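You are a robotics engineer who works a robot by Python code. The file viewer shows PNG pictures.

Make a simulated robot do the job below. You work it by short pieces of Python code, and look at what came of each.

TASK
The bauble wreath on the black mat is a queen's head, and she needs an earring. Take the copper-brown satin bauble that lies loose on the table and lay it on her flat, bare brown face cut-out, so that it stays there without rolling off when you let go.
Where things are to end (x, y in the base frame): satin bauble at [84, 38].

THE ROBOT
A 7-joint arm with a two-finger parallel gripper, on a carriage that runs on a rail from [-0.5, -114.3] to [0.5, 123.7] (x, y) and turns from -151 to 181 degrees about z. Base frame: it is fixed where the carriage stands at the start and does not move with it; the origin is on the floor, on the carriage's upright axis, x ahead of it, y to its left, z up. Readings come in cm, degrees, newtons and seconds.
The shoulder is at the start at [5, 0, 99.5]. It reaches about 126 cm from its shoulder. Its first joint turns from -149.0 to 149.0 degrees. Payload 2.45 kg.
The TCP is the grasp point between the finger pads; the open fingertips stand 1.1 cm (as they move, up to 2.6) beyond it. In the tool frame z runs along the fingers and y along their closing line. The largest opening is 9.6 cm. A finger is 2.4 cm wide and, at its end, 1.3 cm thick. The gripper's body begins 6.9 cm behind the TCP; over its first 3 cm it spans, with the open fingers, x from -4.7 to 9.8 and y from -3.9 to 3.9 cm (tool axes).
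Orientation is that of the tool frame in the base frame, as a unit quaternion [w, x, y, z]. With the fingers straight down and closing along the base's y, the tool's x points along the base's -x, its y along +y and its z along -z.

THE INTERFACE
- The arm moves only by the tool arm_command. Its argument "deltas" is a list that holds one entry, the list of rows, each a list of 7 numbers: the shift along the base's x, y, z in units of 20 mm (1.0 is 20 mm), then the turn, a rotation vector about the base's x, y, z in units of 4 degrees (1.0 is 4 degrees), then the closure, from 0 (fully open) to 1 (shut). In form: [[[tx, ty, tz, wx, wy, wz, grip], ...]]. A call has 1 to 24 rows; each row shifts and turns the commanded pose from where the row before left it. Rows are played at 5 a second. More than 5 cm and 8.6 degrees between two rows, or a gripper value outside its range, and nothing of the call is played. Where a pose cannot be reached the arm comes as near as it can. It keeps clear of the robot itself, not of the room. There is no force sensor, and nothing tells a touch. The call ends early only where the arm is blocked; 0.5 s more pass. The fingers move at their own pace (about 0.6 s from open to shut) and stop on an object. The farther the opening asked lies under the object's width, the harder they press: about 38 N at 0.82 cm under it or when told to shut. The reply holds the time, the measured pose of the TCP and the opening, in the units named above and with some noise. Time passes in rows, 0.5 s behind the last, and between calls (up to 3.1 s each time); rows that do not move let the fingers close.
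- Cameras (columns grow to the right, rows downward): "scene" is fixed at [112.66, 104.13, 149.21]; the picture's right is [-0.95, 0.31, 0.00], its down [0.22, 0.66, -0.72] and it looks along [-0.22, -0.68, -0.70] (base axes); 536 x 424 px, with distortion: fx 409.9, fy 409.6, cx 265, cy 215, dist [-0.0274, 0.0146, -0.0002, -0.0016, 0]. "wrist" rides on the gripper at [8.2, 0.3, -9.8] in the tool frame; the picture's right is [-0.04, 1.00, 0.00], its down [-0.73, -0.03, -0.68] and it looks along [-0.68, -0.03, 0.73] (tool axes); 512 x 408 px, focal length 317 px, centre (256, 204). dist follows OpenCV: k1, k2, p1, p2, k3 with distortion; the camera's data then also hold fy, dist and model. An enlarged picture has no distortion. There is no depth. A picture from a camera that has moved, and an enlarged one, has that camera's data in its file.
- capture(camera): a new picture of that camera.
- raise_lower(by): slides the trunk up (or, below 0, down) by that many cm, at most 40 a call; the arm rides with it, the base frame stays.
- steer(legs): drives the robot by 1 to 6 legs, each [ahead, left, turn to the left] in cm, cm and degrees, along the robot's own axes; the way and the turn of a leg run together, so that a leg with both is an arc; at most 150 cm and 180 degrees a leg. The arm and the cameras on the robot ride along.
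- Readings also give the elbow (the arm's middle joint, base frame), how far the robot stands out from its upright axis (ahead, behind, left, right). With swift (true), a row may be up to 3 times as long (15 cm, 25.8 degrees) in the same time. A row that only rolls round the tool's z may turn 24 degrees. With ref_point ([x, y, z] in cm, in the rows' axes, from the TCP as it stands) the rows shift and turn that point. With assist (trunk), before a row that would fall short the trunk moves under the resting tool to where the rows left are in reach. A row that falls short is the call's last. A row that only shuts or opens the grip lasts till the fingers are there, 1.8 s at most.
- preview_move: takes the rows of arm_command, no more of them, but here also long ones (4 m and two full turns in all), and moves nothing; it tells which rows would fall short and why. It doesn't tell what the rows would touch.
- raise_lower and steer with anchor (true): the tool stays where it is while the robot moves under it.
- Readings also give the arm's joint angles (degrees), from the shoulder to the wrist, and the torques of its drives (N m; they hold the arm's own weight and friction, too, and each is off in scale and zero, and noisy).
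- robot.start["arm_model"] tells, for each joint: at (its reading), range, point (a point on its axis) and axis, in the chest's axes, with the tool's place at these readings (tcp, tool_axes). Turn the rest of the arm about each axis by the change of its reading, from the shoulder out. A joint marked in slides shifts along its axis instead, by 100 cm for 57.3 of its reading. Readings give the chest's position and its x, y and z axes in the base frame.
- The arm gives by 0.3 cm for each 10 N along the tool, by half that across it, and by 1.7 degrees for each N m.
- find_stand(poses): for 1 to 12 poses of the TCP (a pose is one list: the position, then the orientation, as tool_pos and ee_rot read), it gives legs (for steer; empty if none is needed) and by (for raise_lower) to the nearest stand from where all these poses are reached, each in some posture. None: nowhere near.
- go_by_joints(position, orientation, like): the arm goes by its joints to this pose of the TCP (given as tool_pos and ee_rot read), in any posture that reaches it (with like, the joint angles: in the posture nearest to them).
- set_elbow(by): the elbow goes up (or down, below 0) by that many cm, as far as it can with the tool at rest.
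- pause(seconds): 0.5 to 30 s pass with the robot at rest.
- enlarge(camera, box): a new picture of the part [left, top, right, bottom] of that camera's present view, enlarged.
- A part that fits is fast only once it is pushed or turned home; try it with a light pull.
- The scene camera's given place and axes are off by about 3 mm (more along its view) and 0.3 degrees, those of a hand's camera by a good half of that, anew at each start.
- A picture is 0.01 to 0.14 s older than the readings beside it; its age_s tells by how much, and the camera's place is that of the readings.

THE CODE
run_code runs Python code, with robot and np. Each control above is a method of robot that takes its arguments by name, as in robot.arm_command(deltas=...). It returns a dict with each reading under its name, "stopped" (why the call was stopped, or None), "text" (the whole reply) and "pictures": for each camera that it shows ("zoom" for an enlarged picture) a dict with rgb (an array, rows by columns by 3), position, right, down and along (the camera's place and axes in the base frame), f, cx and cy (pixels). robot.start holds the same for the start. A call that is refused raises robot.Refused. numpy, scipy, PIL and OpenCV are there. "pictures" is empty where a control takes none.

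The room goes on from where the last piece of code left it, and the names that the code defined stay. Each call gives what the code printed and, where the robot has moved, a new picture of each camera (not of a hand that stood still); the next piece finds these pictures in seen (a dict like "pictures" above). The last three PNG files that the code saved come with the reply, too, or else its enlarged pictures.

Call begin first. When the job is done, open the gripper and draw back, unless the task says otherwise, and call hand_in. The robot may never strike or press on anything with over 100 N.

Request:
begin()

```text
The code runs in /workdir/runs/start0.
time_s: 0.0
tool_pos: [67.77, -9.81, 98.52]
ee_rot: [0.0, -0.001, 1.0, 0.0]
finger_gap: 9.61
joint angles: [8.8, 108.0, 6.0, 6.0, 0.0, -108.0, -8.8]
joint torques: [0.72, 31.16, 11.0, 13.98, -0.23, -0.11, -0.03]
elbow: [58.61, -8.48, 117.27]
trunk travel left (down, up): [-50.0, 21.0]
robot x, y, heading: [-0.22, 0.23, -0.1]
stands out: [72.6, 26.7, 144.7, 135.4]
chest position: [0.09, -0.05, 99.43]
chest axes: [[1.0, 0.0, 0.0], [0.0, 1.0, 0.0], [0.0, 0.0, 1.0]]
at 0 s; pictures: scene, wrist
```

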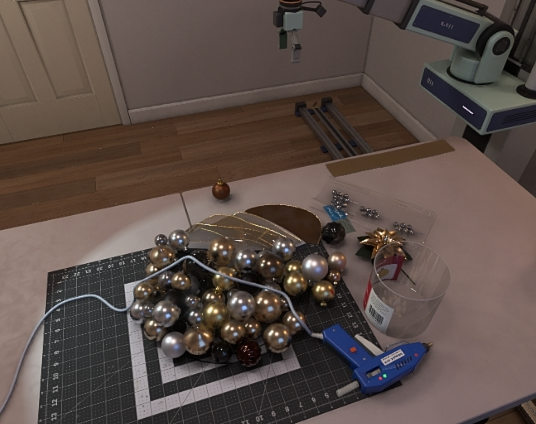

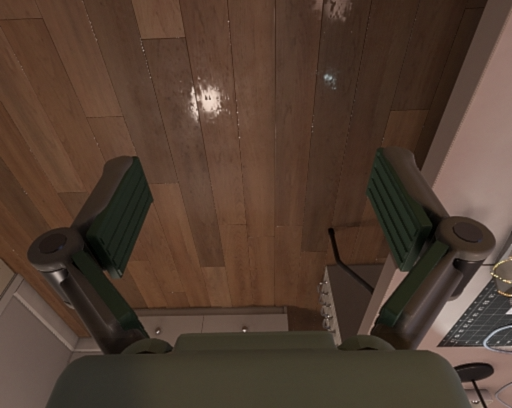

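```python
s=robot.start
for k,v in s.items():
    if k not in('pictures',): print(k, v)
for c,p in s['pictures'].items():
    print(c,{k:v for k,v in p.items() if k!='rgb'})
r=robot.enlarge(camera='scene',box=[170,160,370,310])
r2=robot.enlarge(camera='scene',box=[190,160,260,215])
print(r2['text'])
```

```text
stopped None
text time_s: 0.0
tool_pos: [67.77, -9.81, 98.52]
ee_rot: [0.0, -0.001, 1.0, 0.0]
finger_gap: 9.61
joint angles: [8.8, 108.0, 6.0, 6.0, 0.0, -108.0, -8.8]
joint torques: [0.72, 31.16, 11.0, 13.98, -0.23, -0.11, -0.03]
elbow: [58.61, -8.48, 117.27]
trunk travel left (down, up): [-50.0, 21.0]
robot x, y, heading: [-0.22, 0.23, -0.1]
stands out: [72.6, 26.7, 144.7, 135.4]
chest position: [0.09, -0.05, 99.43]
chest axes: [[1.0, 0.0, 0.0], [0.0, 1.0, 0.0], [0.0, 0.0, 1.0]]
time_s 0.0
tool_pos [67.77, -9.81, 98.52]
ee_rot [0.0, -0.001, 1.0, 0.0]
finger_gap 9.61
joint angles [8.8, 108.0, 6.0, 6.0, 0.0, -108.0, -8.8]
joint torques [0.72, 31.16, 11.0, 13.98, -0.23, -0.11, -0.03]
elbow [58.61, -8.48, 117.27]
trunk travel left (down, up) [-50.0, 21.0]
robot x, y, heading [-0.22, 0.23, -0.1]
stands out [72.6, 26.7, 144.7, 135.4]
chest position [0.09, -0.05, 99.43]
chest axes [[1.0, 0.0, 0.0], [0.0, 1.0, 0.0], [0.0, 0.0, 1.0]]
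arm_model {'at': [8.82, 108.04, 6.0, 6.0, 0.0, -108.04, -8.81], 'range': [[-147.0, 147.0], [38.0, 138.0], [0.0, 17.0], [0.0, 17.0], [-164.0, 164.0], [-115.0, 115.0], [-172.0, 172.0]], 'point': [[5.0, 0.0, -13.0], [5.0, 0.0, 0.0], [46.78, -6.48, 13.77], [58.5, -8.3, 17.64], [58.5, -8.3, 17.64], [67.89, -9.76, 20.73], [67.89, -9.76, 14.23]], 'axis': [[0.0, 0.0, -1.0], [-0.1533, -0.9882, 0.0], [0.9396, -0.1458, 0.3097], [0.9396, -0.1458, 0.3097], [0.9396, -0.1458, 0.3097], [-0.1533, -0.9882, 0.0], [0.0, 0.0, -1.0]], 'slides': [False, False, True, True, False, False, False], 'tcp': [67.89, -9.76, -0.93], 'tool_axes': [[-1.0, 0.0001, 0.0], [0.0001, 1.0, 0.0], [0.0, 0.0, -1.0]]}
scene {'position': array([112.66, 104.13, 149.21]), 'right': array([-0.9511,  0.3088,  0.    ]), 'down': array([ 0.2151,  0.6625, -0.7175]), 'along': array([-0.2215, -0.6825, -0.6965]), 'f': 409.9, 'cx': 265.0, 'cy': 215.0, 'fy': 409.6, 'dist': array([-0.0274,  0.0146, -0.0002, -0.0016,  0.    ]), 'model': 'radial', 'age_s': 0.109}
wrist {'position': array([ 59.75,  -9.49, 108.56]), 'right': array([ 0.041 ,  0.9992, -0.0012]), 'down': array([ 0.7336, -0.0291,  0.679 ]), 'along': array([ 0.6783, -0.0287, -0.7342]), 'f': 316.7, 'cx': 256.0, 'cy': 204.0, 'age_s': 0.108}
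7.64 times; it has an f, cx and cy of its own
at 0 s; pictures: 002_zoom.png, 003_zoom.png
```

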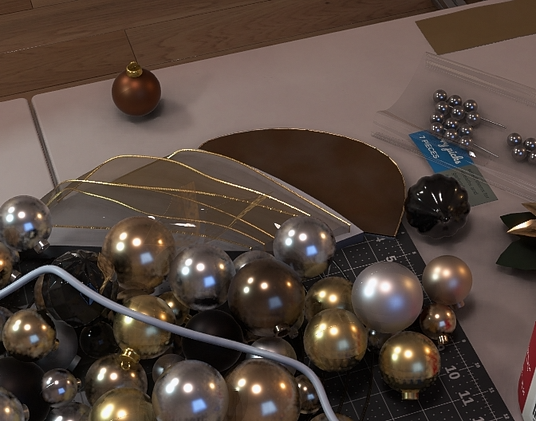

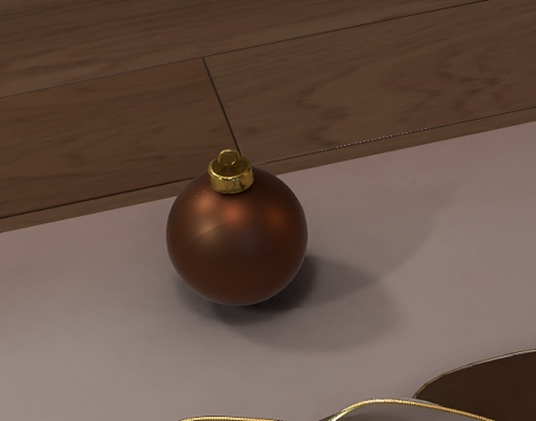

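```python
import cv2
from PIL import Image
from scipy.spatial.transform import Rotation as R
def ray(p,u,v):
    if 'dist' in p and p['dist'] is not None:
        K=np.array([[p['f'],0,p['cx']],[0,p.get('fy',p['f']),p['cy']],[0,0,1]])
        x,y=cv2.undistortPoints(np.array([[[u,v]]],float),K,np.array(p['dist']))[0,0]
    else:
        x,y=(u-p['cx'])/p['f'],(v-p['cy'])/p.get('fy',p['f'])
    d=np.array(p['along'])+x*np.array(p['right'])+y*np.array(p['down'])
    return np.array(p['position']),d/np.linalg.norm(d)
def onz(p,u,v,z):
    o,d=ray(p,u,v); return o+d*(z-o[2])/d[2]
def proj(p,X):
    d=np.array(X)-p['position']; x,y=d@p['right']/(d@p['along']),d@p['down']/(d@p['along'])
    if 'dist' in p and p['dist'] is not None:
        k1,k2,p1,p2,k3=p['dist']; r2=x*x+y*y; f=1+k1*r2+k2*r2*r2
        x,y=x*f+2*p1*x*y+p2*(r2+2*x*x), y*f+p1*(r2+2*y*y)+2*p2*x*y
    return p['cx']+p['f']*x,p['cy']+p.get('fy',p['f'])*y
def tri(rays):
    A=np.zeros((3,3));b=np.zeros(3)
    for o,d in rays:
        M=np.eye(3)-np.outer(d,d);A+=M;b+=M@o
    X=np.linalg.solve(A,b)
    return X,[np.linalg.norm(np.cross(X-o,d)) for o,d in rays]
sc=s['pictures']['scene']; zb=r2['pictures']['zoom']
print({k:v for k,v in zb.items() if k!='rgb'})
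for z in (70,75,80,85,90):
    X=onz(zb,237,234,z)
    print(z,X,2*71/zb['f']*((X-zb['position'])@zb['along']),proj(sc,[84,38,z]))
```

```text
{'position': array([112.66, 104.13, 149.21]), 'right': array([-0.9511,  0.3088,  0.    ]), 'down': array([ 0.2151,  0.6625, -0.7175]), 'along': array([-0.2215, -0.6825, -0.6965]), 'f': 3132.5, 'cx': 573.5, 'cy': 421.0, 'age_s': 0.109}
70 [96.64374575 12.61397588 70.        ] 5.493101788639223 (np.float64(291.2618534900962), np.float64(241.3229922179655))
75 [97.65474526 18.39077326 75.        ] 5.146358840233767 (np.float64(292.15264864152135), np.float64(227.97635023714224))
80 [98.66574477 24.16757064 80.        ] 4.799615891828312 (np.float64(293.10248920817247), np.float64(213.69461186656434))
85 [99.67674428 29.94436802 85.        ] 4.4528729434228564 (np.float64(294.11721313563356), np.float64(198.37911228847943))
90 [100.68774379  35.7211654   90.        ] 4.106129995017401 (np.float64(295.2034331636887), np.float64(181.91731242387777))
at 0 s; pictures: none, as the robot has not moved
```

```python
def rot(q): return R.from_quat([q[1],q[2],q[3],q[0]])
state={'pos':np.array(s['tool_pos']),'R':rot(s['ee_rot']),'g':0.0}
def upd(r):
    state['pos']=np.array(r['tool_pos']);state['R']=rot(r['ee_rot']);state['r']=r
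def rows_to(p,Rt=None,g=None,step=2.0,astep=4.0,p0=None,R0=None):
    p0=state['pos'] if p0 is None else np.array(p0); R0=state['R'] if R0 is None else R0
    Rt=R0 if Rt is None else Rt
    g=state['g'] if g is None else g
    d=np.array(p,float)-p0; w=(Rt*R0.inv()).as_rotvec(degrees=True)
    n=max(1,int(np.ceil(np.linalg.norm(d)/step)),int(np.ceil(np.linalg.norm(w)/astep)))
    return [list(map(float,list(d/n/2)+list(w/n/4)+[g])) for _ in range(n)]
def move(p,Rt=None,g=None,step=2.0,astep=4.0,show=True):
    rows=rows_to(p,Rt,g,step,astep)
    if g is not None: state['g']=g
    for i in range(0,len(rows),24):
        r=robot.arm_command(deltas=[rows[i:i+24]]); upd(r)
        if r['stopped']: print('STOPPED',r['stopped']);break
    if show: print(r['text'])
    return r
Rd=rot([0,0,1,0])
print(robot.preview_move(deltas=[rows_to([72,-10,106],Rd)+rows_to([78,24,106],Rd,p0=[72,-10,106],R0=Rd,step=3)])['text'])
r=move([72,-10,106],Rd,show=False)
r=move([78,24,106],Rd,step=3)
```

```text
every row is in reach
time_s: 4.4
tool_pos: [77.96, 23.85, 105.96]
ee_rot: [0.0, 0.001, 1.0, -0.002]
finger_gap: 9.61
joint angles: [-18.1, 110.1, 10.3, 10.3, -0.2, -110.1, 18.1]
joint torques: [0.57, 37.43, 11.76, 15.43, -0.16, 0.02, 0.06]
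elbow: [68.9, 20.97, 123.9]
joints allow a turn about the tool's z of: [150.0, -190.0]
trunk travel left (down, up): [-50.0, 21.0]
robot x, y, heading: [-0.22, 0.23, -0.1]
stands out: [82.7, 26.7, 144.7, 135.4]
chest position: [0.09, -0.05, 99.43]
chest axes: [[1.0, -0.0001, 0.0], [0.0001, 1.0, 0.0], [0.0, 0.0, 1.0]]
at 4 s; pictures: scene, wrist
```

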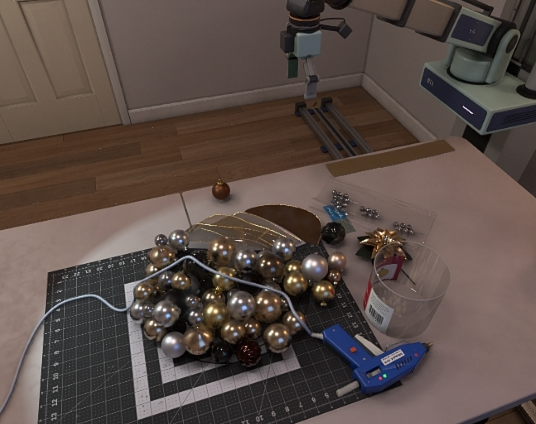

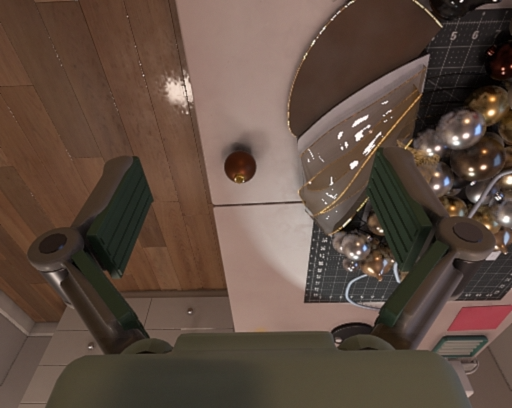

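```python
w1=seen['wrist']
z1=robot.enlarge(camera='wrist',box=[200,130,280,194])['pictures']['zoom']
z2=robot.enlarge(camera='wrist',box=[270,0,470,160])['pictures']['zoom']
z3=robot.enlarge(camera='scene',box=[235,190,345,265])['pictures']['zoom']
print(z1['rgb'].shape)
```

```text
(408, 512, 3)
at 4 s; pictures: 008_zoom.png, 009_zoom.png, 010_zoom.png
```

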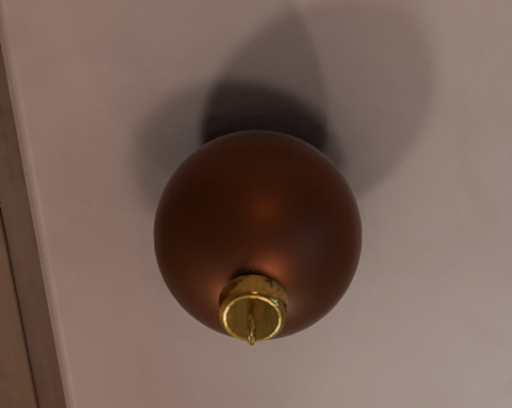

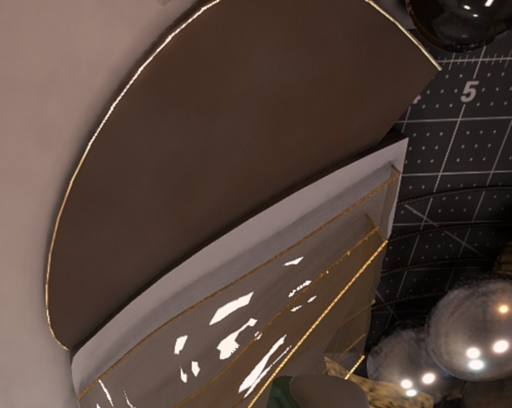

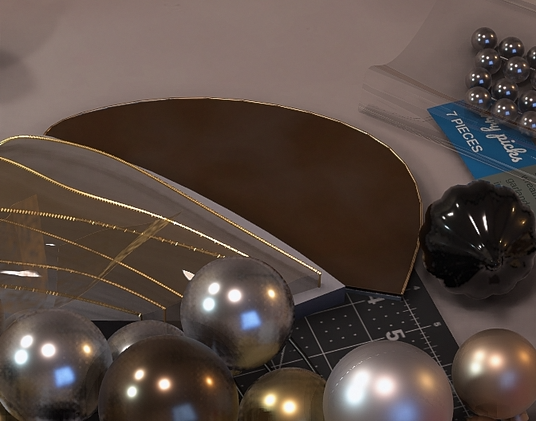

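```python
B,e=tri([ray(zb,237,234),ray(z1,257.7,234)]);print('ball',B,e)
print('diam',2*71/zb['f']*np.linalg.norm(B-zb['position']),2*104/z1['f']*np.linalg.norm(B-z1['position']))
C,e=tri([ray(zb,231,169),ray(z1,252,317)]);print('cap top',C,e,C-B)
L,e=tri([ray(zb,229,150),ray(z1,252,344)]);print('loop top',L,e,L-B)
F,e=tri([ray(z3,403,295),ray(z2,441,69)]);print('face corner',F,e)
W,e=tri([ray(z3,345,287),ray(z2,407,138)]);print('white corner',W,e)
for z in (F[2]-1,F[2],F[2]+1):
    print(z,proj(z3,[84,38,z]),proj(z2,[84,38,z]))
```

```text
ball [98.01640321 20.60220666 76.87973951] [np.float64(0.03415325379151624), np.float64(0.03415325379151748)]
diam 5.052547422439229 4.946401658222167
cap top [98.0461729  20.62050746 79.91414291] [np.float64(0.02161687635615178), np.float64(0.02161687635614535)] [0.02976969 0.0183008  3.0344034 ]
loop top [98.072413   20.66646894 80.81907527] [np.float64(0.04117513340778748), np.float64(0.041175133407786724)] [0.05600979 0.06426228 3.93933576]
face corner [80.350402   45.23094031 75.11771243] [np.float64(0.2126449196247813), np.float64(0.21264491962476123)]
white corner [83.09716573 44.34761254 75.72750748] [np.float64(0.17765453860571012), np.float64(0.1776545386056822)]
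74.11771243205723 (np.float64(277.23119015694635), np.float64(224.46256652767585)) (np.float64(259.28089880382595), np.float64(148.63998056344246))
75.11771243205723 (np.float64(278.118518359646), np.float64(211.09472685313483)) (np.float64(264.7765802039848), np.float64(155.70574516373233))
76.11771243205723 (np.float64(279.0179184425783), np.float64(197.54502103365326)) (np.float64(270.4838250559433), np.float64(163.04351562455082))
at 4 s; pictures: none, as the robot has not moved
```

```python
Rg=R.from_euler('z',40,degrees=True)*Rd
r=move([77,31,92],Rg,step=2)
robot.pause(seconds=0.5)
w2=robot.capture(camera='wrist')['pictures']['wrist']
z4=robot.enlarge(camera='wrist',box=[120,40,400,263])['pictures']['zoom']
```

```text
time_s: 7.0
tool_pos: [76.92, 30.98, 91.98]
ee_rot: [-0.001, -0.34, 0.94, 0.0]
finger_gap: 9.61
joint angles: [-23.3, 100.2, 9.6, 9.6, -0.1, -100.3, -16.3]
joint torques: [0.69, 38.3, 6.82, 9.2, -0.21, 0.02, -0.07]
elbow: [67.94, 27.27, 111.7]
joints allow a turn about the tool's z of: [180.0, -150.0]
trunk travel left (down, up): [-50.0, 21.0]
robot x, y, heading: [-0.22, 0.23, -0.1]
stands out: [81.9, 26.7, 144.7, 135.4]
chest position: [0.08, -0.05, 99.43]
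chest axes: [[1.0, 0.0, 0.0001], [0.0, 1.0, 0.0], [-0.0001, 0.0, 1.0]]
at 7 s; pictures: scene, wrist, 014_zoom.png
```

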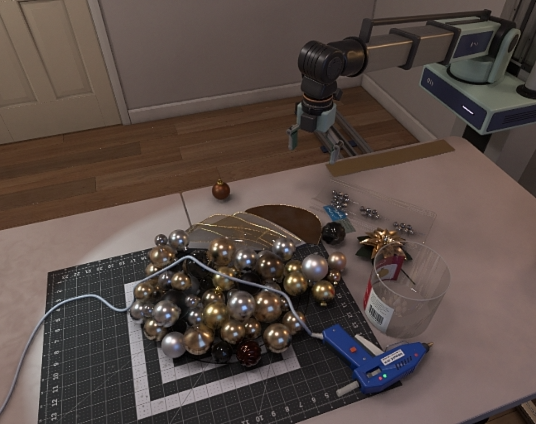

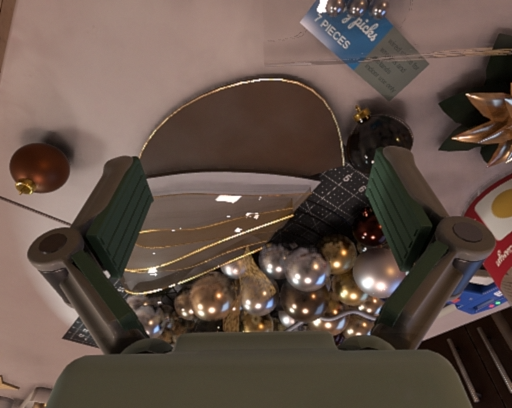

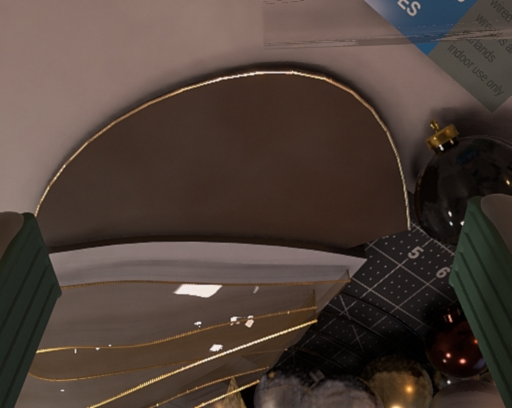

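```python
def ortho(p,z,x0=72,x1=104,y0=16,y1=50,ppc=20):
    xs=np.arange(x0,x1,1/ppc); ys=np.arange(y0,y1,1/ppc)
    X,Y=np.meshgrid(xs,ys[::-1])
    P=np.stack([X,Y,np.full_like(X,z)],-1)
    u,v=proj(p,P)
    return cv2.remap(np.ascontiguousarray(p['rgb']),u.astype('f4'),v.astype('f4'),cv2.INTER_LINEAR)
ims=[ortho(p,75.0,ppc=15) for p in (z2,z4,z3)]
for im in ims: cv2.circle(im,(int((84-72)*15),int((50-38)*15)),int(2.5*15),(0,255,0),1)
Image.fromarray(np.hstack(ims)).save('o.png')
g=np.stack([np.clip(cv2.cvtColor(i,cv2.COLOR_RGB2GRAY)*1.6,0,255).astype('u1') for i in ims],-1)
Image.fromarray(cv2.resize(g,None,fx=2,fy=2)).save('o2.png')
print(tri([ray(z4,409,229),ray(z2,441,69)]),tri([ray(z4,409,229),ray(z3,403,295)]))
print(tri([ray(z4,367,259),ray(z2,407,138)]),tri([ray(z4,367,259),ray(z3,345,287)]))
print(tri([ray(w2,39.5,168),ray(z1,257.7,234)]))
```

```text
(array([80.82342945, 45.80004272, 73.86090391]), [np.float64(0.04863418351411465), np.float64(0.04863418351410379)]) (array([80.23757371, 45.12774687, 74.95932331]), [np.float64(0.16380278650472815), np.float64(0.1638027865047436)])
(array([83.510326  , 44.78564118, 74.78058146]), [np.float64(0.07591332076856404), np.float64(0.07591332076855703)]) (array([82.97483548, 44.29784811, 75.61260179]), [np.float64(0.09028394924257961), np.float64(0.09028394924256729)])
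(array([98.25960633, 20.50205265, 76.44174948]), [np.float64(0.0873894462964361), np.float64(0.0873894462964336)])
at 7 s; pictures: o.png, o2.png
```

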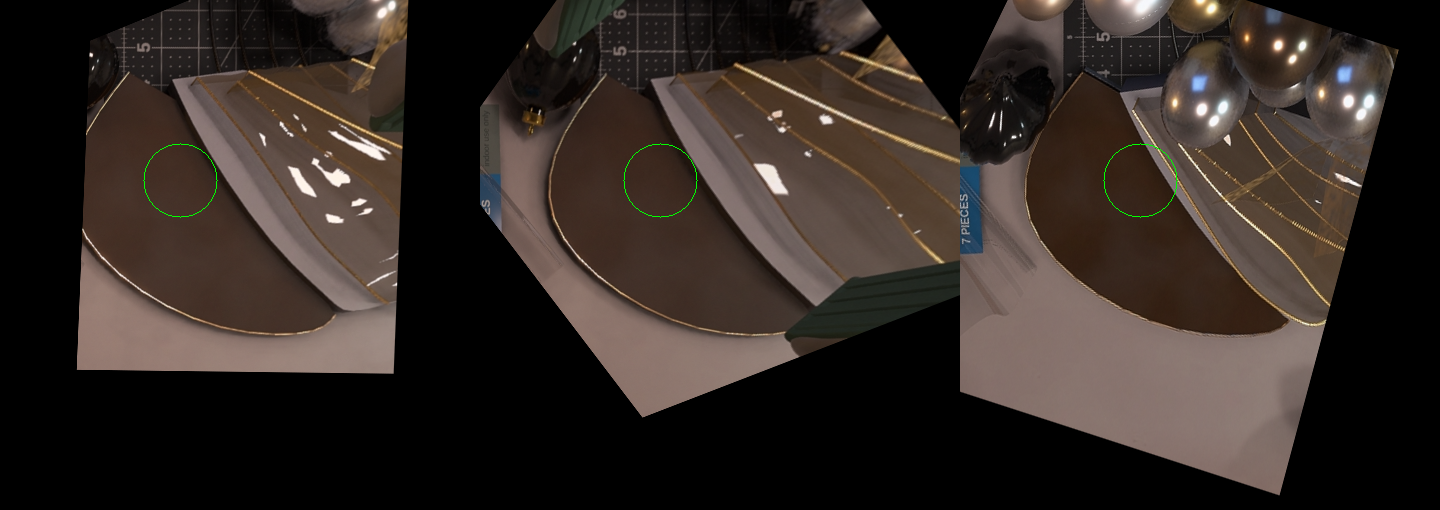

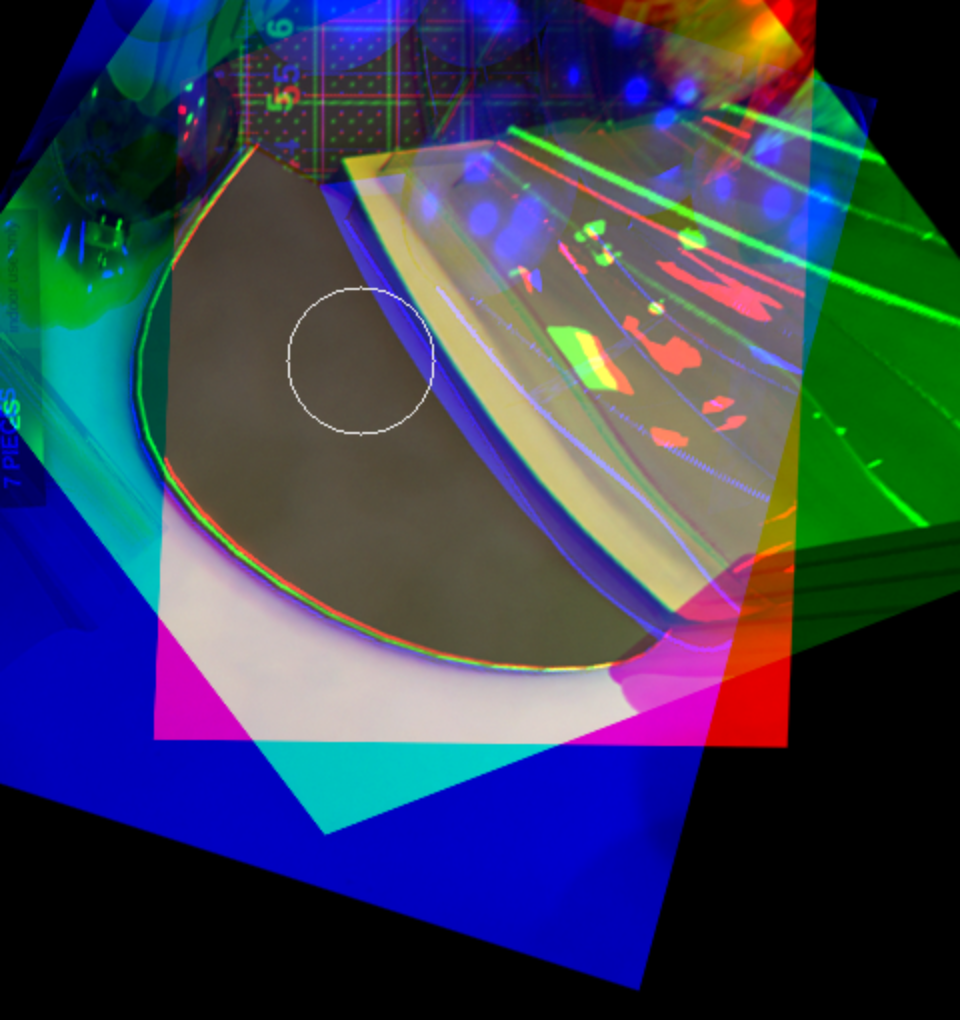

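```python
r=move([98.1,20.55,92],Rg,step=2,show=False)
r=move([98.1,20.55,85],Rg,g=0.2,step=1)
robot.pause(seconds=0.5)
w3=robot.capture(camera='wrist')['pictures']['wrist']
u,v=proj(w3,B);print(u,v)
z5=robot.enlarge(camera='wrist',box=[int(u-80),max(0,int(v-64)),int(u+80),max(0,int(v-64))+128])['pictures']['zoom']
```

```text
time_s: 12.4
tool_pos: [98.09, 20.46, 84.87]
ee_rot: [-0.001, -0.343, 0.939, 0.001]
finger_gap: 7.67
joint angles: [-12.4, 94.2, 14.2, 14.2, 0.0, -94.4, -27.7]
joint torques: [0.8, 46.96, 3.07, 4.83, -0.26, 0.0, -0.03]
elbow: [88.2, 18.43, 106.07]
joints allow a turn about the tool's z of: [200.0, -140.0]
trunk travel left (down, up): [-50.0, 21.0]
robot x, y, heading: [-0.22, 0.23, -0.1]
stands out: [102.8, 26.7, 144.7, 135.4]
chest position: [0.09, -0.05, 99.43]
chest axes: [[1.0, 0.0, 0.0], [0.0, 1.0, 0.0], [0.0, 0.0, 1.0]]
258.04232738789597 100.70929293689949
at 13 s; pictures: scene, wrist, 020_zoom.png
```

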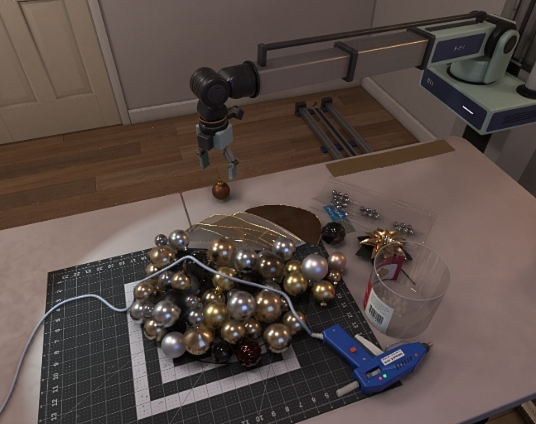

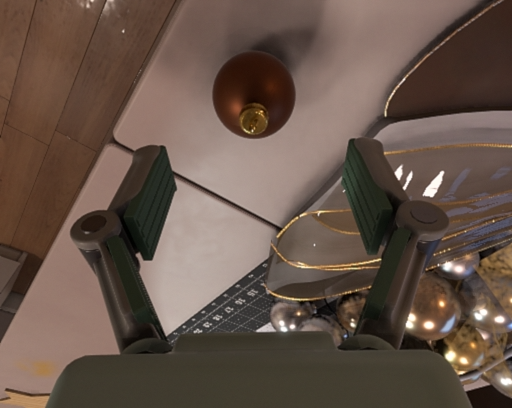

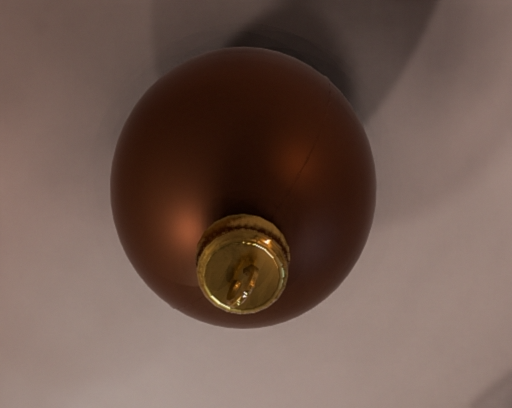

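```python
def cone(p,pts):
    D=np.array([ray(p,u,v)[1] for u,v in pts])
    n=np.linalg.lstsq(D,np.ones(len(D)),rcond=None)[0]
    c=1/np.linalg.norm(n); a=n*c
    return (np.array(p['position']),a),np.arccos(c)
def edgepts(p,c,ru,rv,angs,w=10):
    im=cv2.GaussianBlur(p['rgb'].astype('f4'),(0,0),1.0)
    ch=im[...,2]+im[...,1]
    out=[]
    for a in np.radians(angs):
        t=np.arange(-w,w,0.25)
        d=np.array([np.cos(a),np.sin(a)]); base=np.array(c)+d*[ru,rv]
        P=base+t[:,None]*d
        val=cv2.remap(ch,P[:,0:1].astype('f4'),P[:,1:2].astype('f4'),cv2.INTER_LINEAR)[:,0]
        gr=np.convolve(np.gradient(val),np.ones(5)/5,'same')
        out.append(P[np.argmax(gr)])
    return np.array(out)
p5=edgepts(z5,(243,188),133,141,list(range(-30,240,6)),w=6)
c5,a5=cone(z5,p5)
p1=edgepts(z1,(257.7,234),104,104,list(range(-40,70,6))+list(range(120,225,6)),w=5)
c1,a1=cone(z1,p1)
pb=edgepts(zb,(237,234),71,71,list(range(-40,10,5))+list(range(130,200,5)),w=4)
cb,ab=cone(zb,pb)
for nm,c,a in(('z5',c5,a5),('z1',c1,a1),('sc',cb,ab)):
    print(nm,c[0]+c[1]*2.5/np.sin(a))
print(tri([c5,c1]),tri([c5,ray(zb,237,234)]),tri([c5,c1,ray(w2,39.5,168)]),tri([c5,c1,ray(zb,237,234),ray(w2,39.5,168)]))
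X=tri([c5,ray(zb,237,234)])[0];print('r',np.linalg.norm(X-c5[0])*np.sin(a5))
# fingers' midline
Rt=state['R']
for (ul,vl),(ur,vr) in [((176,179),(342,173)),((163,146),(350,139)),((151,260),(372,253))]:
    pts=[]
    for u,v in((ul,vl),(ur,vr)):
        o,d=ray(w3,u,v); o=Rt.inv().apply(o-state['pos']); d=Rt.inv().apply(d)
        y=-3.835 if u<256 else 3.835
        pts.append(o+d*(y-o[1])/d[1])
    print(np.round(pts,2))
print('ball in tool',Rt.inv().apply(X-state['pos']))
```

```text
z5 [98.19644707 20.429331   76.25814288]
z1 [98.6536446  20.53442557 76.02359885]
sc [97.91451947 19.78039578 76.22314667]
(array([98.24385043, 20.48868216, 76.41816361]), [np.float64(0.13337914546975363), np.float64(0.13337914546972912)]) (array([98.01875124, 20.32301767, 76.68662602]), [np.float64(0.026660198346458025), np.float64(0.026660198346458067)]) (array([98.21503865, 20.46491578, 76.45904416]), [np.float64(0.11574835076079178), np.float64(0.15247898154758555), np.float64(0.040693885795572565)]) (array([98.04505103, 20.45195595, 76.70539492]), [np.float64(0.13711617203132187), np.float64(0.17719077347257), np.float64(0.06953620675577356), np.float64(0.08049233163629785)])
r 2.4412904185982214
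[[-1.07 -3.83  2.04]
 [-0.55  3.84  1.42]]
[[ 1.07 -3.83  1.54]
 [ 1.33  3.84  1.17]]
[[-1.03 -3.83 -2.78]
 [-0.24  3.84 -3.32]]
ball in tool [ 0.13300612 -0.07980162  8.18336064]
at 13 s; pictures: none, as the robot has not moved
```

```python
r=move([98.2,20.35,80.5],Rg,step=0.8,show=False)
print(r['tool_pos'])
r=move([98.2,20.35,77.4],Rg,step=0.6)
robot.pause(seconds=0.5)
r=robot.capture(camera='wrist');w4=r['pictures']['wrist']
u,v=proj(w4,[98.15,20.4,76.5]);print(u,v)
z6=robot.enlarge(camera='wrist',box=[136,90,376,281])['pictures']['zoom']
z7=robot.enlarge(camera='scene',box=[180,150,270,221])['pictures']['zoom']
```

```text
[98.17, 20.35, 80.66]
time_s: 16.0
tool_pos: [98.09, 20.37, 77.41]
ee_rot: [0.003, -0.338, 0.941, -0.003]
finger_gap: 7.67
joint angles: [-12.4, 89.7, 14.1, 14.1, -0.3, -89.4, -27.2]
joint torques: [0.56, 46.89, 0.72, 1.49, -0.28, 0.01, -0.01]
elbow: [88.18, 18.18, 99.1]
joints allow a turn about the tool's z of: [200.0, -140.0]
trunk travel left (down, up): [-50.0, 21.0]
robot x, y, heading: [-0.22, 0.23, -0.1]
stands out: [102.8, 26.7, 144.7, 135.4]
chest position: [0.09, -0.05, 99.43]
chest axes: [[1.0, 0.0, 0.0], [0.0, 1.0, 0.0], [0.0, 0.0, 1.0]]
259.1386384447963 172.58072053400144
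at 17 s; pictures: scene, wrist, 026_zoom.png, 027_zoom.png
```

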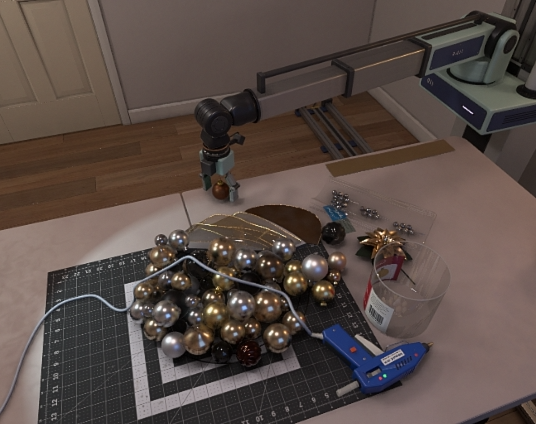

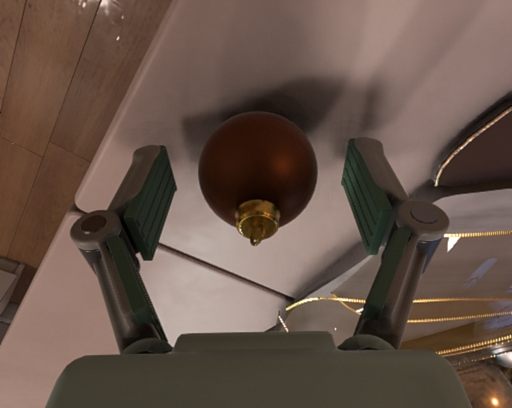

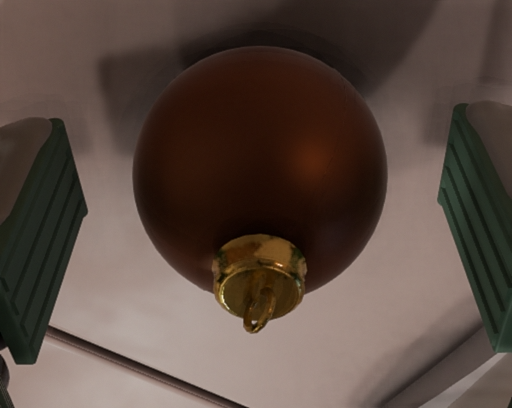

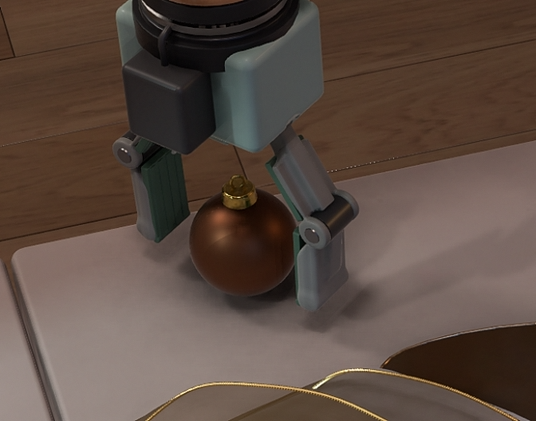

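```python
def grip(op,n=2):
    g=1-op/9.6; state['g']=g
    r=robot.arm_command(deltas=[[[0,0,0,0,0,0,g]]*n]); upd(r); print(op,r['finger_gap'],r['tool_pos'],r['stopped']); return r
for op in (6.6,5.8,5.3): grip(op)
r=grip(4.6,4)
z8=robot.enlarge(camera='wrist',box=[136,90,376,281])['pictures']['zoom']
z9=robot.enlarge(camera='scene',box=[180,150,270,221])['pictures']['zoom']
print(r['text'])
```

```text
6.6 6.61 [98.12, 20.36, 77.36] None
5.8 5.8 [98.12, 20.36, 77.36] None
5.3 5.3 [98.12, 20.36, 77.36] None
4.6 4.93 [98.12, 20.36, 77.37] None
time_s: 20.3
tool_pos: [98.12, 20.36, 77.37]
ee_rot: [0.003, -0.338, 0.941, -0.003]
finger_gap: 4.93
joint angles: [-12.4, 89.7, 14.1, 14.1, -0.3, -89.4, -27.2]
joint torques: [0.49, 47.11, 0.16, 0.79, -0.24, -0.14, 0.0]
elbow: [88.39, 18.51, 99.16]
joints allow a turn about the tool's z of: [200.0, -140.0]
trunk travel left (down, up): [-50.0, 21.0]
robot x, y, heading: [-0.22, 0.23, -0.1]
stands out: [102.9, 26.7, 144.7, 135.4]
chest position: [0.09, -0.05, 99.43]
chest axes: [[1.0, 0.0, 0.0], [0.0, 1.0, 0.0], [0.0, 0.0, 1.0]]
at 20 s; pictures: scene, wrist, 033_zoom.png, 034_zoom.png
```

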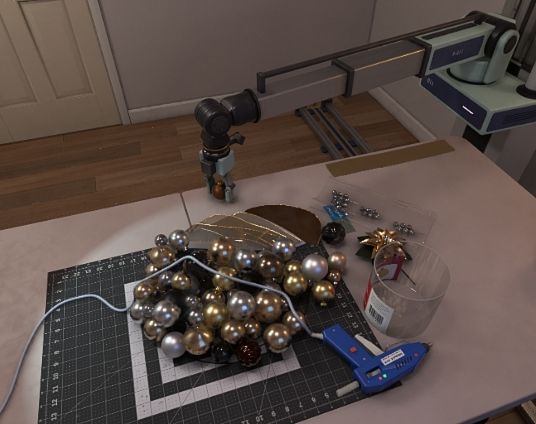

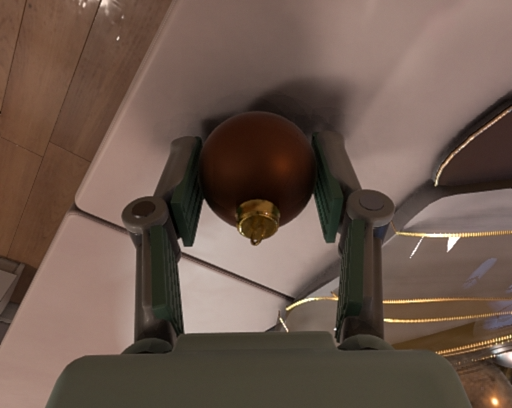

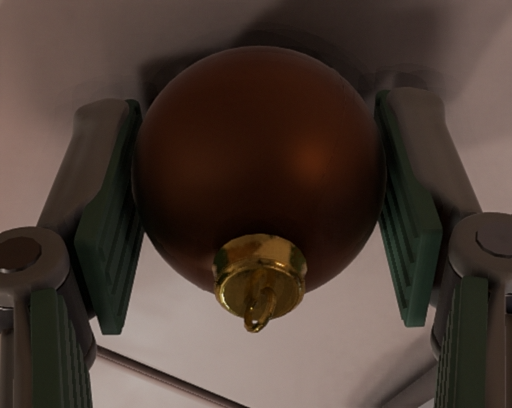

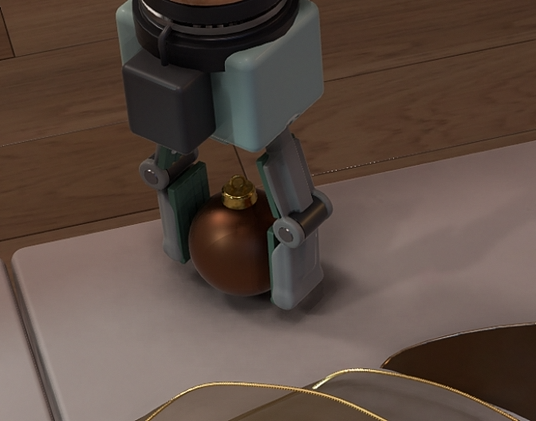

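```python
zpick=state['pos'][2]
r=move([98.12,20.36,86],Rg,step=0.8)
za=robot.enlarge(camera='wrist',box=[136,90,376,281])['pictures']['zoom']
u,v=proj(sc,[98.1,20.4,85.2])
zc=robot.enlarge(camera='scene',box=[int(u-45),int(v-35),int(u+45),int(v+36)])['pictures']['zoom']
```

```text
time_s: 23.0
tool_pos: [98.27, 20.43, 85.99]
ee_rot: [-0.001, -0.343, 0.939, -0.001]
finger_gap: 4.93
joint angles: [-12.3, 94.8, 14.3, 14.3, 0.0, -94.9, -27.8]
joint torques: [0.76, 48.32, 3.42, 5.06, -0.25, -0.22, -0.04]
elbow: [88.61, 18.27, 106.84]
joints allow a turn about the tool's z of: [200.0, -140.0]
trunk travel left (down, up): [-50.0, 21.0]
robot x, y, heading: [-0.22, 0.23, -0.1]
stands out: [102.9, 26.7, 144.7, 135.4]
chest position: [0.09, -0.05, 99.43]
chest axes: [[1.0, 0.0, 0.0], [0.0, 1.0, 0.0], [0.0, 0.0, 1.0]]
at 23 s; pictures: scene, wrist, 037_zoom.png, 038_zoom.png
```

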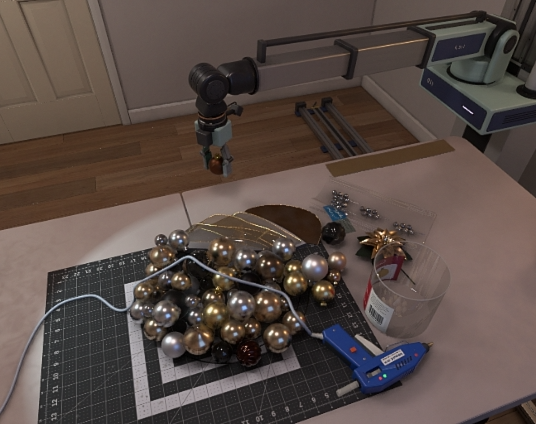

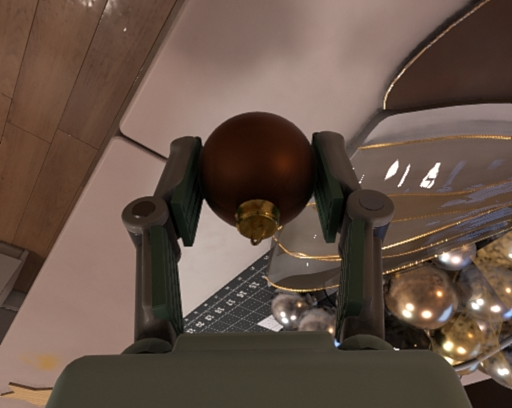

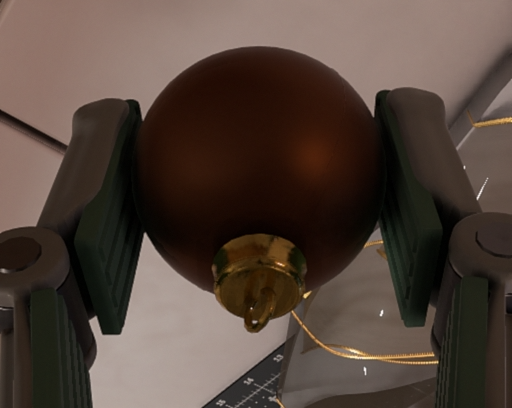

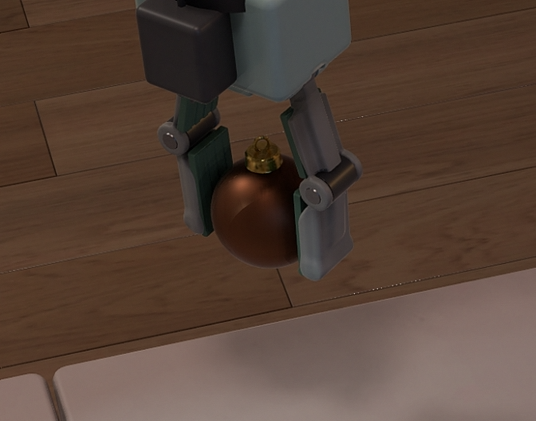

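```python
pp=edgepts(za,(260,174),127,128,list(range(205,335,5))+list(range(40,60,4))+list(range(122,145,4)),w=5)
cc,aa=cone(za,pp); Xb=cc[0]+cc[1]*2.5/np.sin(aa)
off=state['R'].inv().apply(Xb-state['pos']);print('ball in tool',off)
Rp=R.from_euler('z',36,degrees=True)*Rd
r=move([90,28,87],Rp,step=1.5,show=False)
r=move([84,38,87],Rp,step=1.5,show=False)
robot.pause(seconds=0.5)
w5=robot.capture(camera='wrist')['pictures']['wrist']
r=move([84,38,80.5],Rp,step=0.7)
robot.pause(seconds=0.5)
w6=robot.capture(camera='wrist')['pictures']['wrist']
Image.fromarray(np.hstack([w5['rgb'],w6['rgb']])).save('a.png')
zd=robot.enlarge(camera='scene',box=[235,160,355,255])['pictures']['zoom']
Image.fromarray(zd['rgb']).save('b.png')
```

```text
ball in tool [-0.00703871 -0.04858175  0.92695059]
time_s: 30.0
tool_pos: [84.06, 37.92, 80.7]
ee_rot: [0.0, -0.309, 0.951, -0.002]
finger_gap: 4.6
joint angles: [-25.7, 91.9, 12.0, 12.0, -0.2, -91.9, -10.3]
joint torques: [0.6, 42.78, 1.22, 2.16, -0.23, -0.03, -0.02]
elbow: [75.04, 33.63, 101.94]
joints allow a turn about the tool's z of: [180.0, -160.0]
trunk travel left (down, up): [-50.0, 21.0]
robot x, y, heading: [-0.22, 0.23, -0.1]
stands out: [89.0, 26.7, 144.7, 135.4]
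chest position: [0.09, -0.05, 99.43]
chest axes: [[1.0, 0.0, 0.0], [0.0, 1.0, 0.0], [0.0, 0.0, 1.0]]
at 31 s; pictures: scene, wrist, a.png, b.png
```

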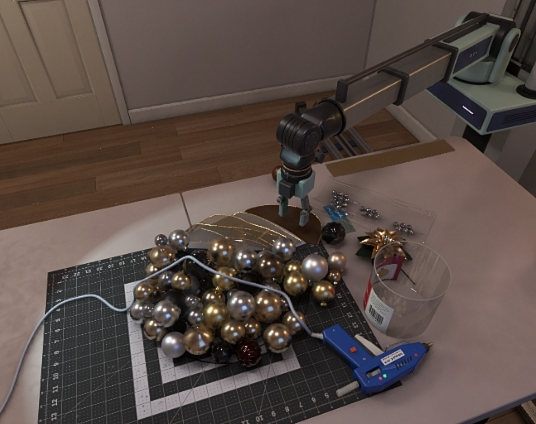

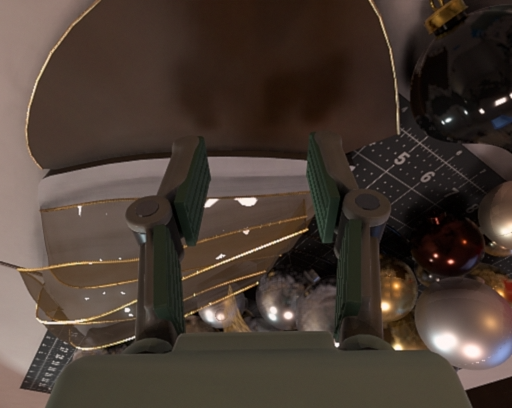

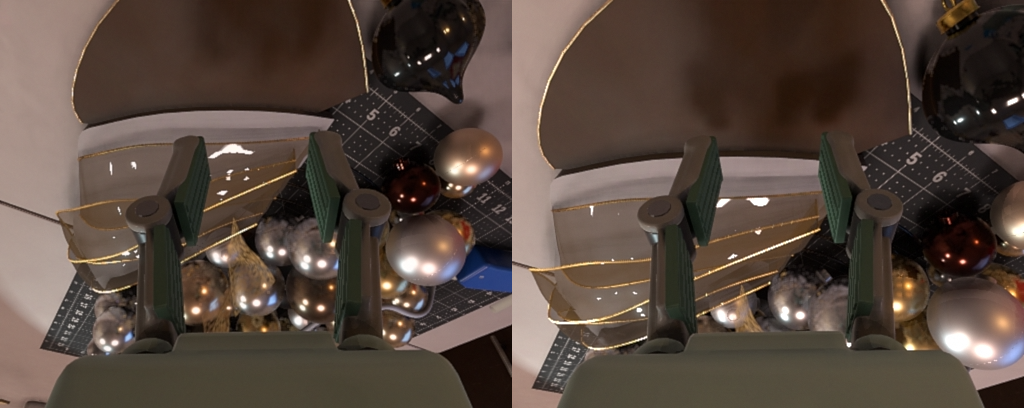

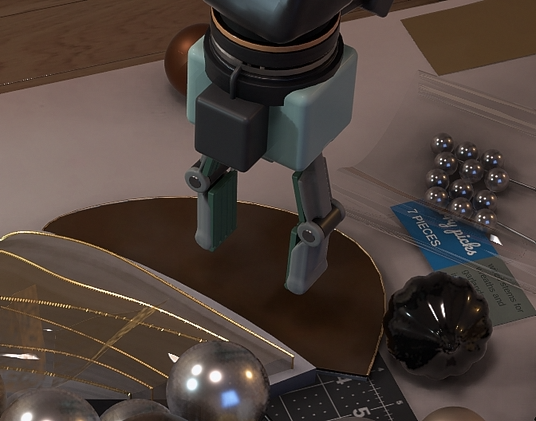

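```python
r=move([84,38,92],Rp,step=1.5)
ze=robot.enlarge(camera='scene',box=[245,145,325,208])['pictures']['zoom']
robot.pause(seconds=1)
ze2=robot.enlarge(camera='scene',box=[245,145,325,208])['pictures']['zoom']
```

```text
time_s: 32.6
tool_pos: [84.15, 37.95, 91.81]
ee_rot: [0.003, -0.313, 0.95, 0.003]
finger_gap: 4.6
joint angles: [-25.6, 99.1, 12.2, 12.2, 0.1, -98.7, -10.8]
joint torques: [1.15, 43.6, 5.87, 7.89, -0.26, -0.2, -0.05]
elbow: [75.03, 33.48, 111.81]
joints allow a turn about the tool's z of: [180.0, -160.0]
trunk travel left (down, up): [-50.0, 21.0]
robot x, y, heading: [-0.22, 0.23, -0.1]
stands out: [89.0, 26.7, 144.7, 135.4]
chest position: [0.09, -0.05, 99.43]
chest axes: [[1.0, 0.0, 0.0], [0.0, 1.0, 0.0], [0.0, 0.0, 1.0]]
at 34 s; pictures: scene, wrist, 050_zoom.png, 052_zoom.png
```

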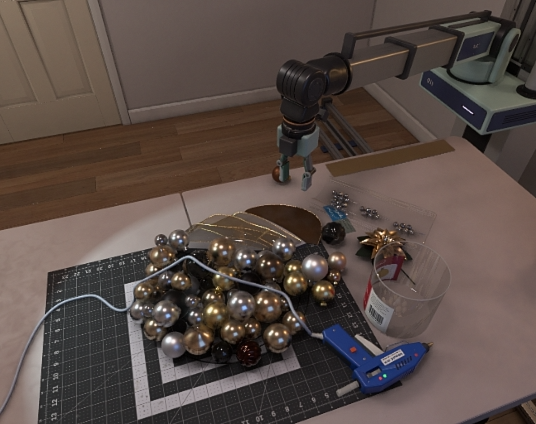

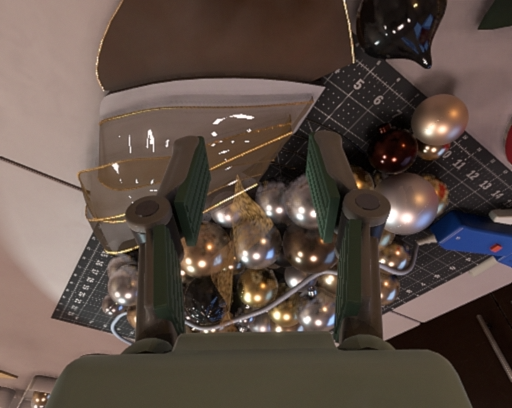

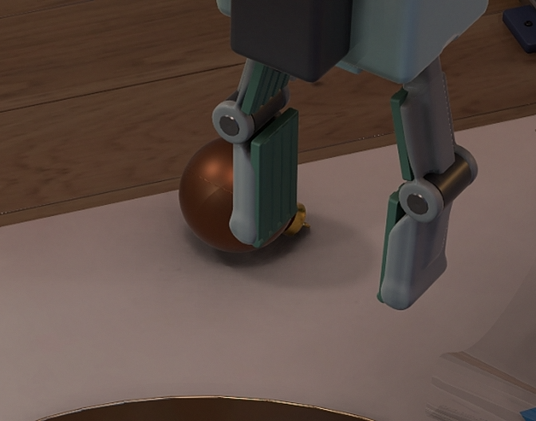

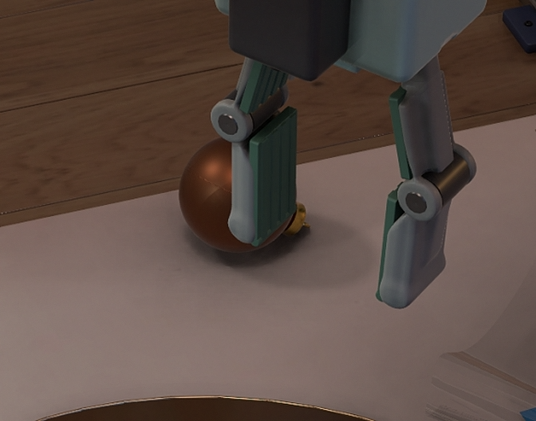

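```python
B2=onz(ze2,237,194,76.8);print(B2)
r=move([B2[0]-2,B2[1],92],Rd,g=0.2,step=2,show=False)
robot.pause(seconds=0.5)
w7=robot.capture(camera='wrist')['pictures']['wrist']
r=move([B2[0],B2[1],86],Rd,step=1)
robot.pause(seconds=0.5)
w8=robot.capture(camera='wrist')['pictures']['wrist']
u,v=proj(w8,B2);print(u,v)
zf=robot.enlarge(camera='wrist',box=[int(u-100),max(0,int(v-90)),int(u+100),max(0,int(v-90))+160])['pictures']['zoom']
zg=robot.enlarge(camera='scene',box=[250,150,320,205])['pictures']['zoom']
```

```text
[80.34828087 18.67075265 76.8       ]
time_s: 38.5
tool_pos: [80.38, 18.86, 85.95]
ee_rot: [-0.001, 0.002, 1.0, 0.0]
finger_gap: 7.68
joint angles: [-14.0, 95.9, 9.2, 9.2, 0.0, -96.0, 14.2]
joint torques: [0.88, 37.94, 4.06, 5.86, -0.28, 0.0, -0.09]
elbow: [70.7, 16.38, 106.52]
joints allow a turn about the tool's z of: [150.0, -180.0]
trunk travel left (down, up): [-50.0, 21.0]
robot x, y, heading: [-0.22, 0.23, -0.1]
stands out: [85.1, 26.7, 144.7, 135.4]
chest position: [0.09, -0.05, 99.43]
chest axes: [[1.0, 0.0, 0.0], [0.0, 1.0, 0.0], [0.0, 0.0, 1.0]]
256.44733744944386 89.386868279031
at 39 s; pictures: scene, wrist, 060_zoom.png, 061_zoom.png
```

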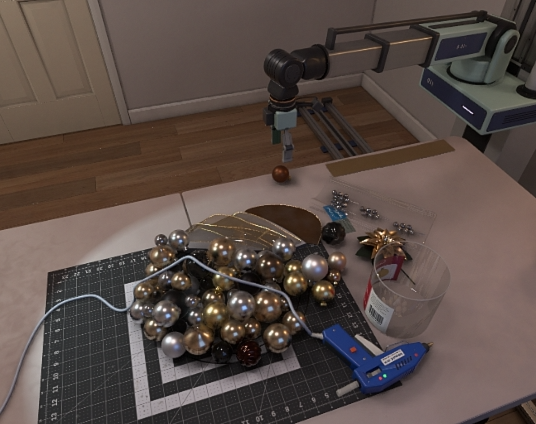

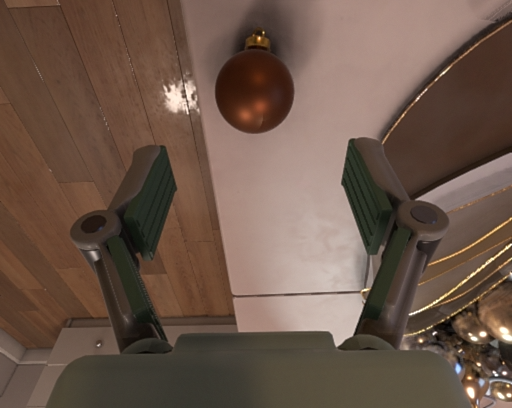

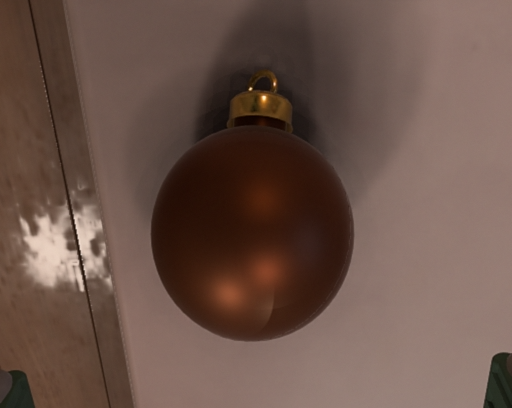

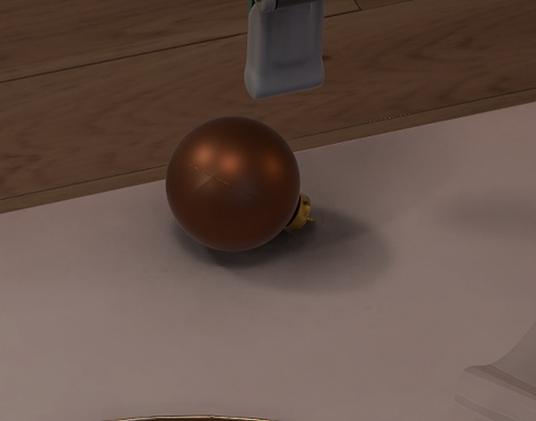

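```python
pf=edgepts(zf,(252.5,233),101,108,list(range(-50,225,5)),w=5)
cf,af=cone(zf,pf);Xf=cf[0]+cf[1]*2.5/np.sin(af);print(Xf)
X2,e=tri([cf,ray(zg,233,183.5)]);print(X2,e)
print('at z76.45',cf[0]+cf[1]*(76.45-cf[0][2])/cf[1][2])
cap=onz(zf,261,100,75.2);print(cap,np.degrees(np.arctan2(*(cap-X2)[[1,0]])))
print(state['R'].inv().apply(X2-state['pos']))
```

```text
[80.79829832 18.5256777  76.32263246]
[80.43191554 18.61873857 76.88273264] [np.float64(0.13794126514325475), np.float64(0.13794126514324753)]
at z76.45 [80.74307238 18.52870935 76.45      ]
[77.96371097 18.86668477 75.2       ] 174.26353444562767
[-0.07101451 -0.24101557  9.06714443]
at 39 s; pictures: none, as the robot has not moved
```

```python
Rq=R.from_euler('z',-5,degrees=True)*Rd
r=move([80.7,18.47,81],Rq,step=0.8,show=False)
robot.pause(seconds=0.5)
r=robot.arm_command(deltas=[[[0,0,0,0,0,0,state['g']]]]);upd(r);print(r['tool_pos'])
r=move([80.7,18.47,77.0],Rq,step=0.5)
robot.pause(seconds=0.5)
zh=robot.enlarge(camera='wrist',box=[136,80,376,271])['pictures']['zoom']
zi=robot.enlarge(camera='scene',box=[240,135,330,206])['pictures']['zoom']
ph=edgepts(zh,(260,205),130,130,list(range(-50,225,5)),w=14)
ch,ah=cone(zh,ph);Xh=ch[0]+ch[1]*2.5/np.sin(ah);print(Xh,state['R'].inv().apply(Xh-state['pos']))
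```

```text
[80.74, 18.26, 81.07]
time_s: 43.7
tool_pos: [80.85, 18.53, 76.9]
ee_rot: [-0.001, 0.042, 0.999, 0.0]
finger_gap: 7.68
joint angles: [-13.7, 89.4, 9.2, 9.2, 0.0, -89.4, 18.5]
joint torques: [0.48, 38.16, 0.18, 1.04, -0.21, -0.01, -0.01]
elbow: [71.12, 16.2, 98.74]
joints allow a turn about the tool's z of: [150.0, -190.0]
trunk travel left (down, up): [-50.0, 21.0]
robot x, y, heading: [-0.22, 0.23, -0.1]
stands out: [85.6, 26.7, 144.7, 135.4]
chest position: [0.09, -0.05, 99.43]
chest axes: [[1.0, 0.0, 0.0], [0.0, 1.0, 0.0], [0.0, 0.0, 1.0]]
[80.85739215 18.5609856  76.3066753 ] [-0.00595099  0.03154657  0.59331134]
at 44 s; pictures: scene, wrist, 068_zoom.png, 069_zoom.png
```

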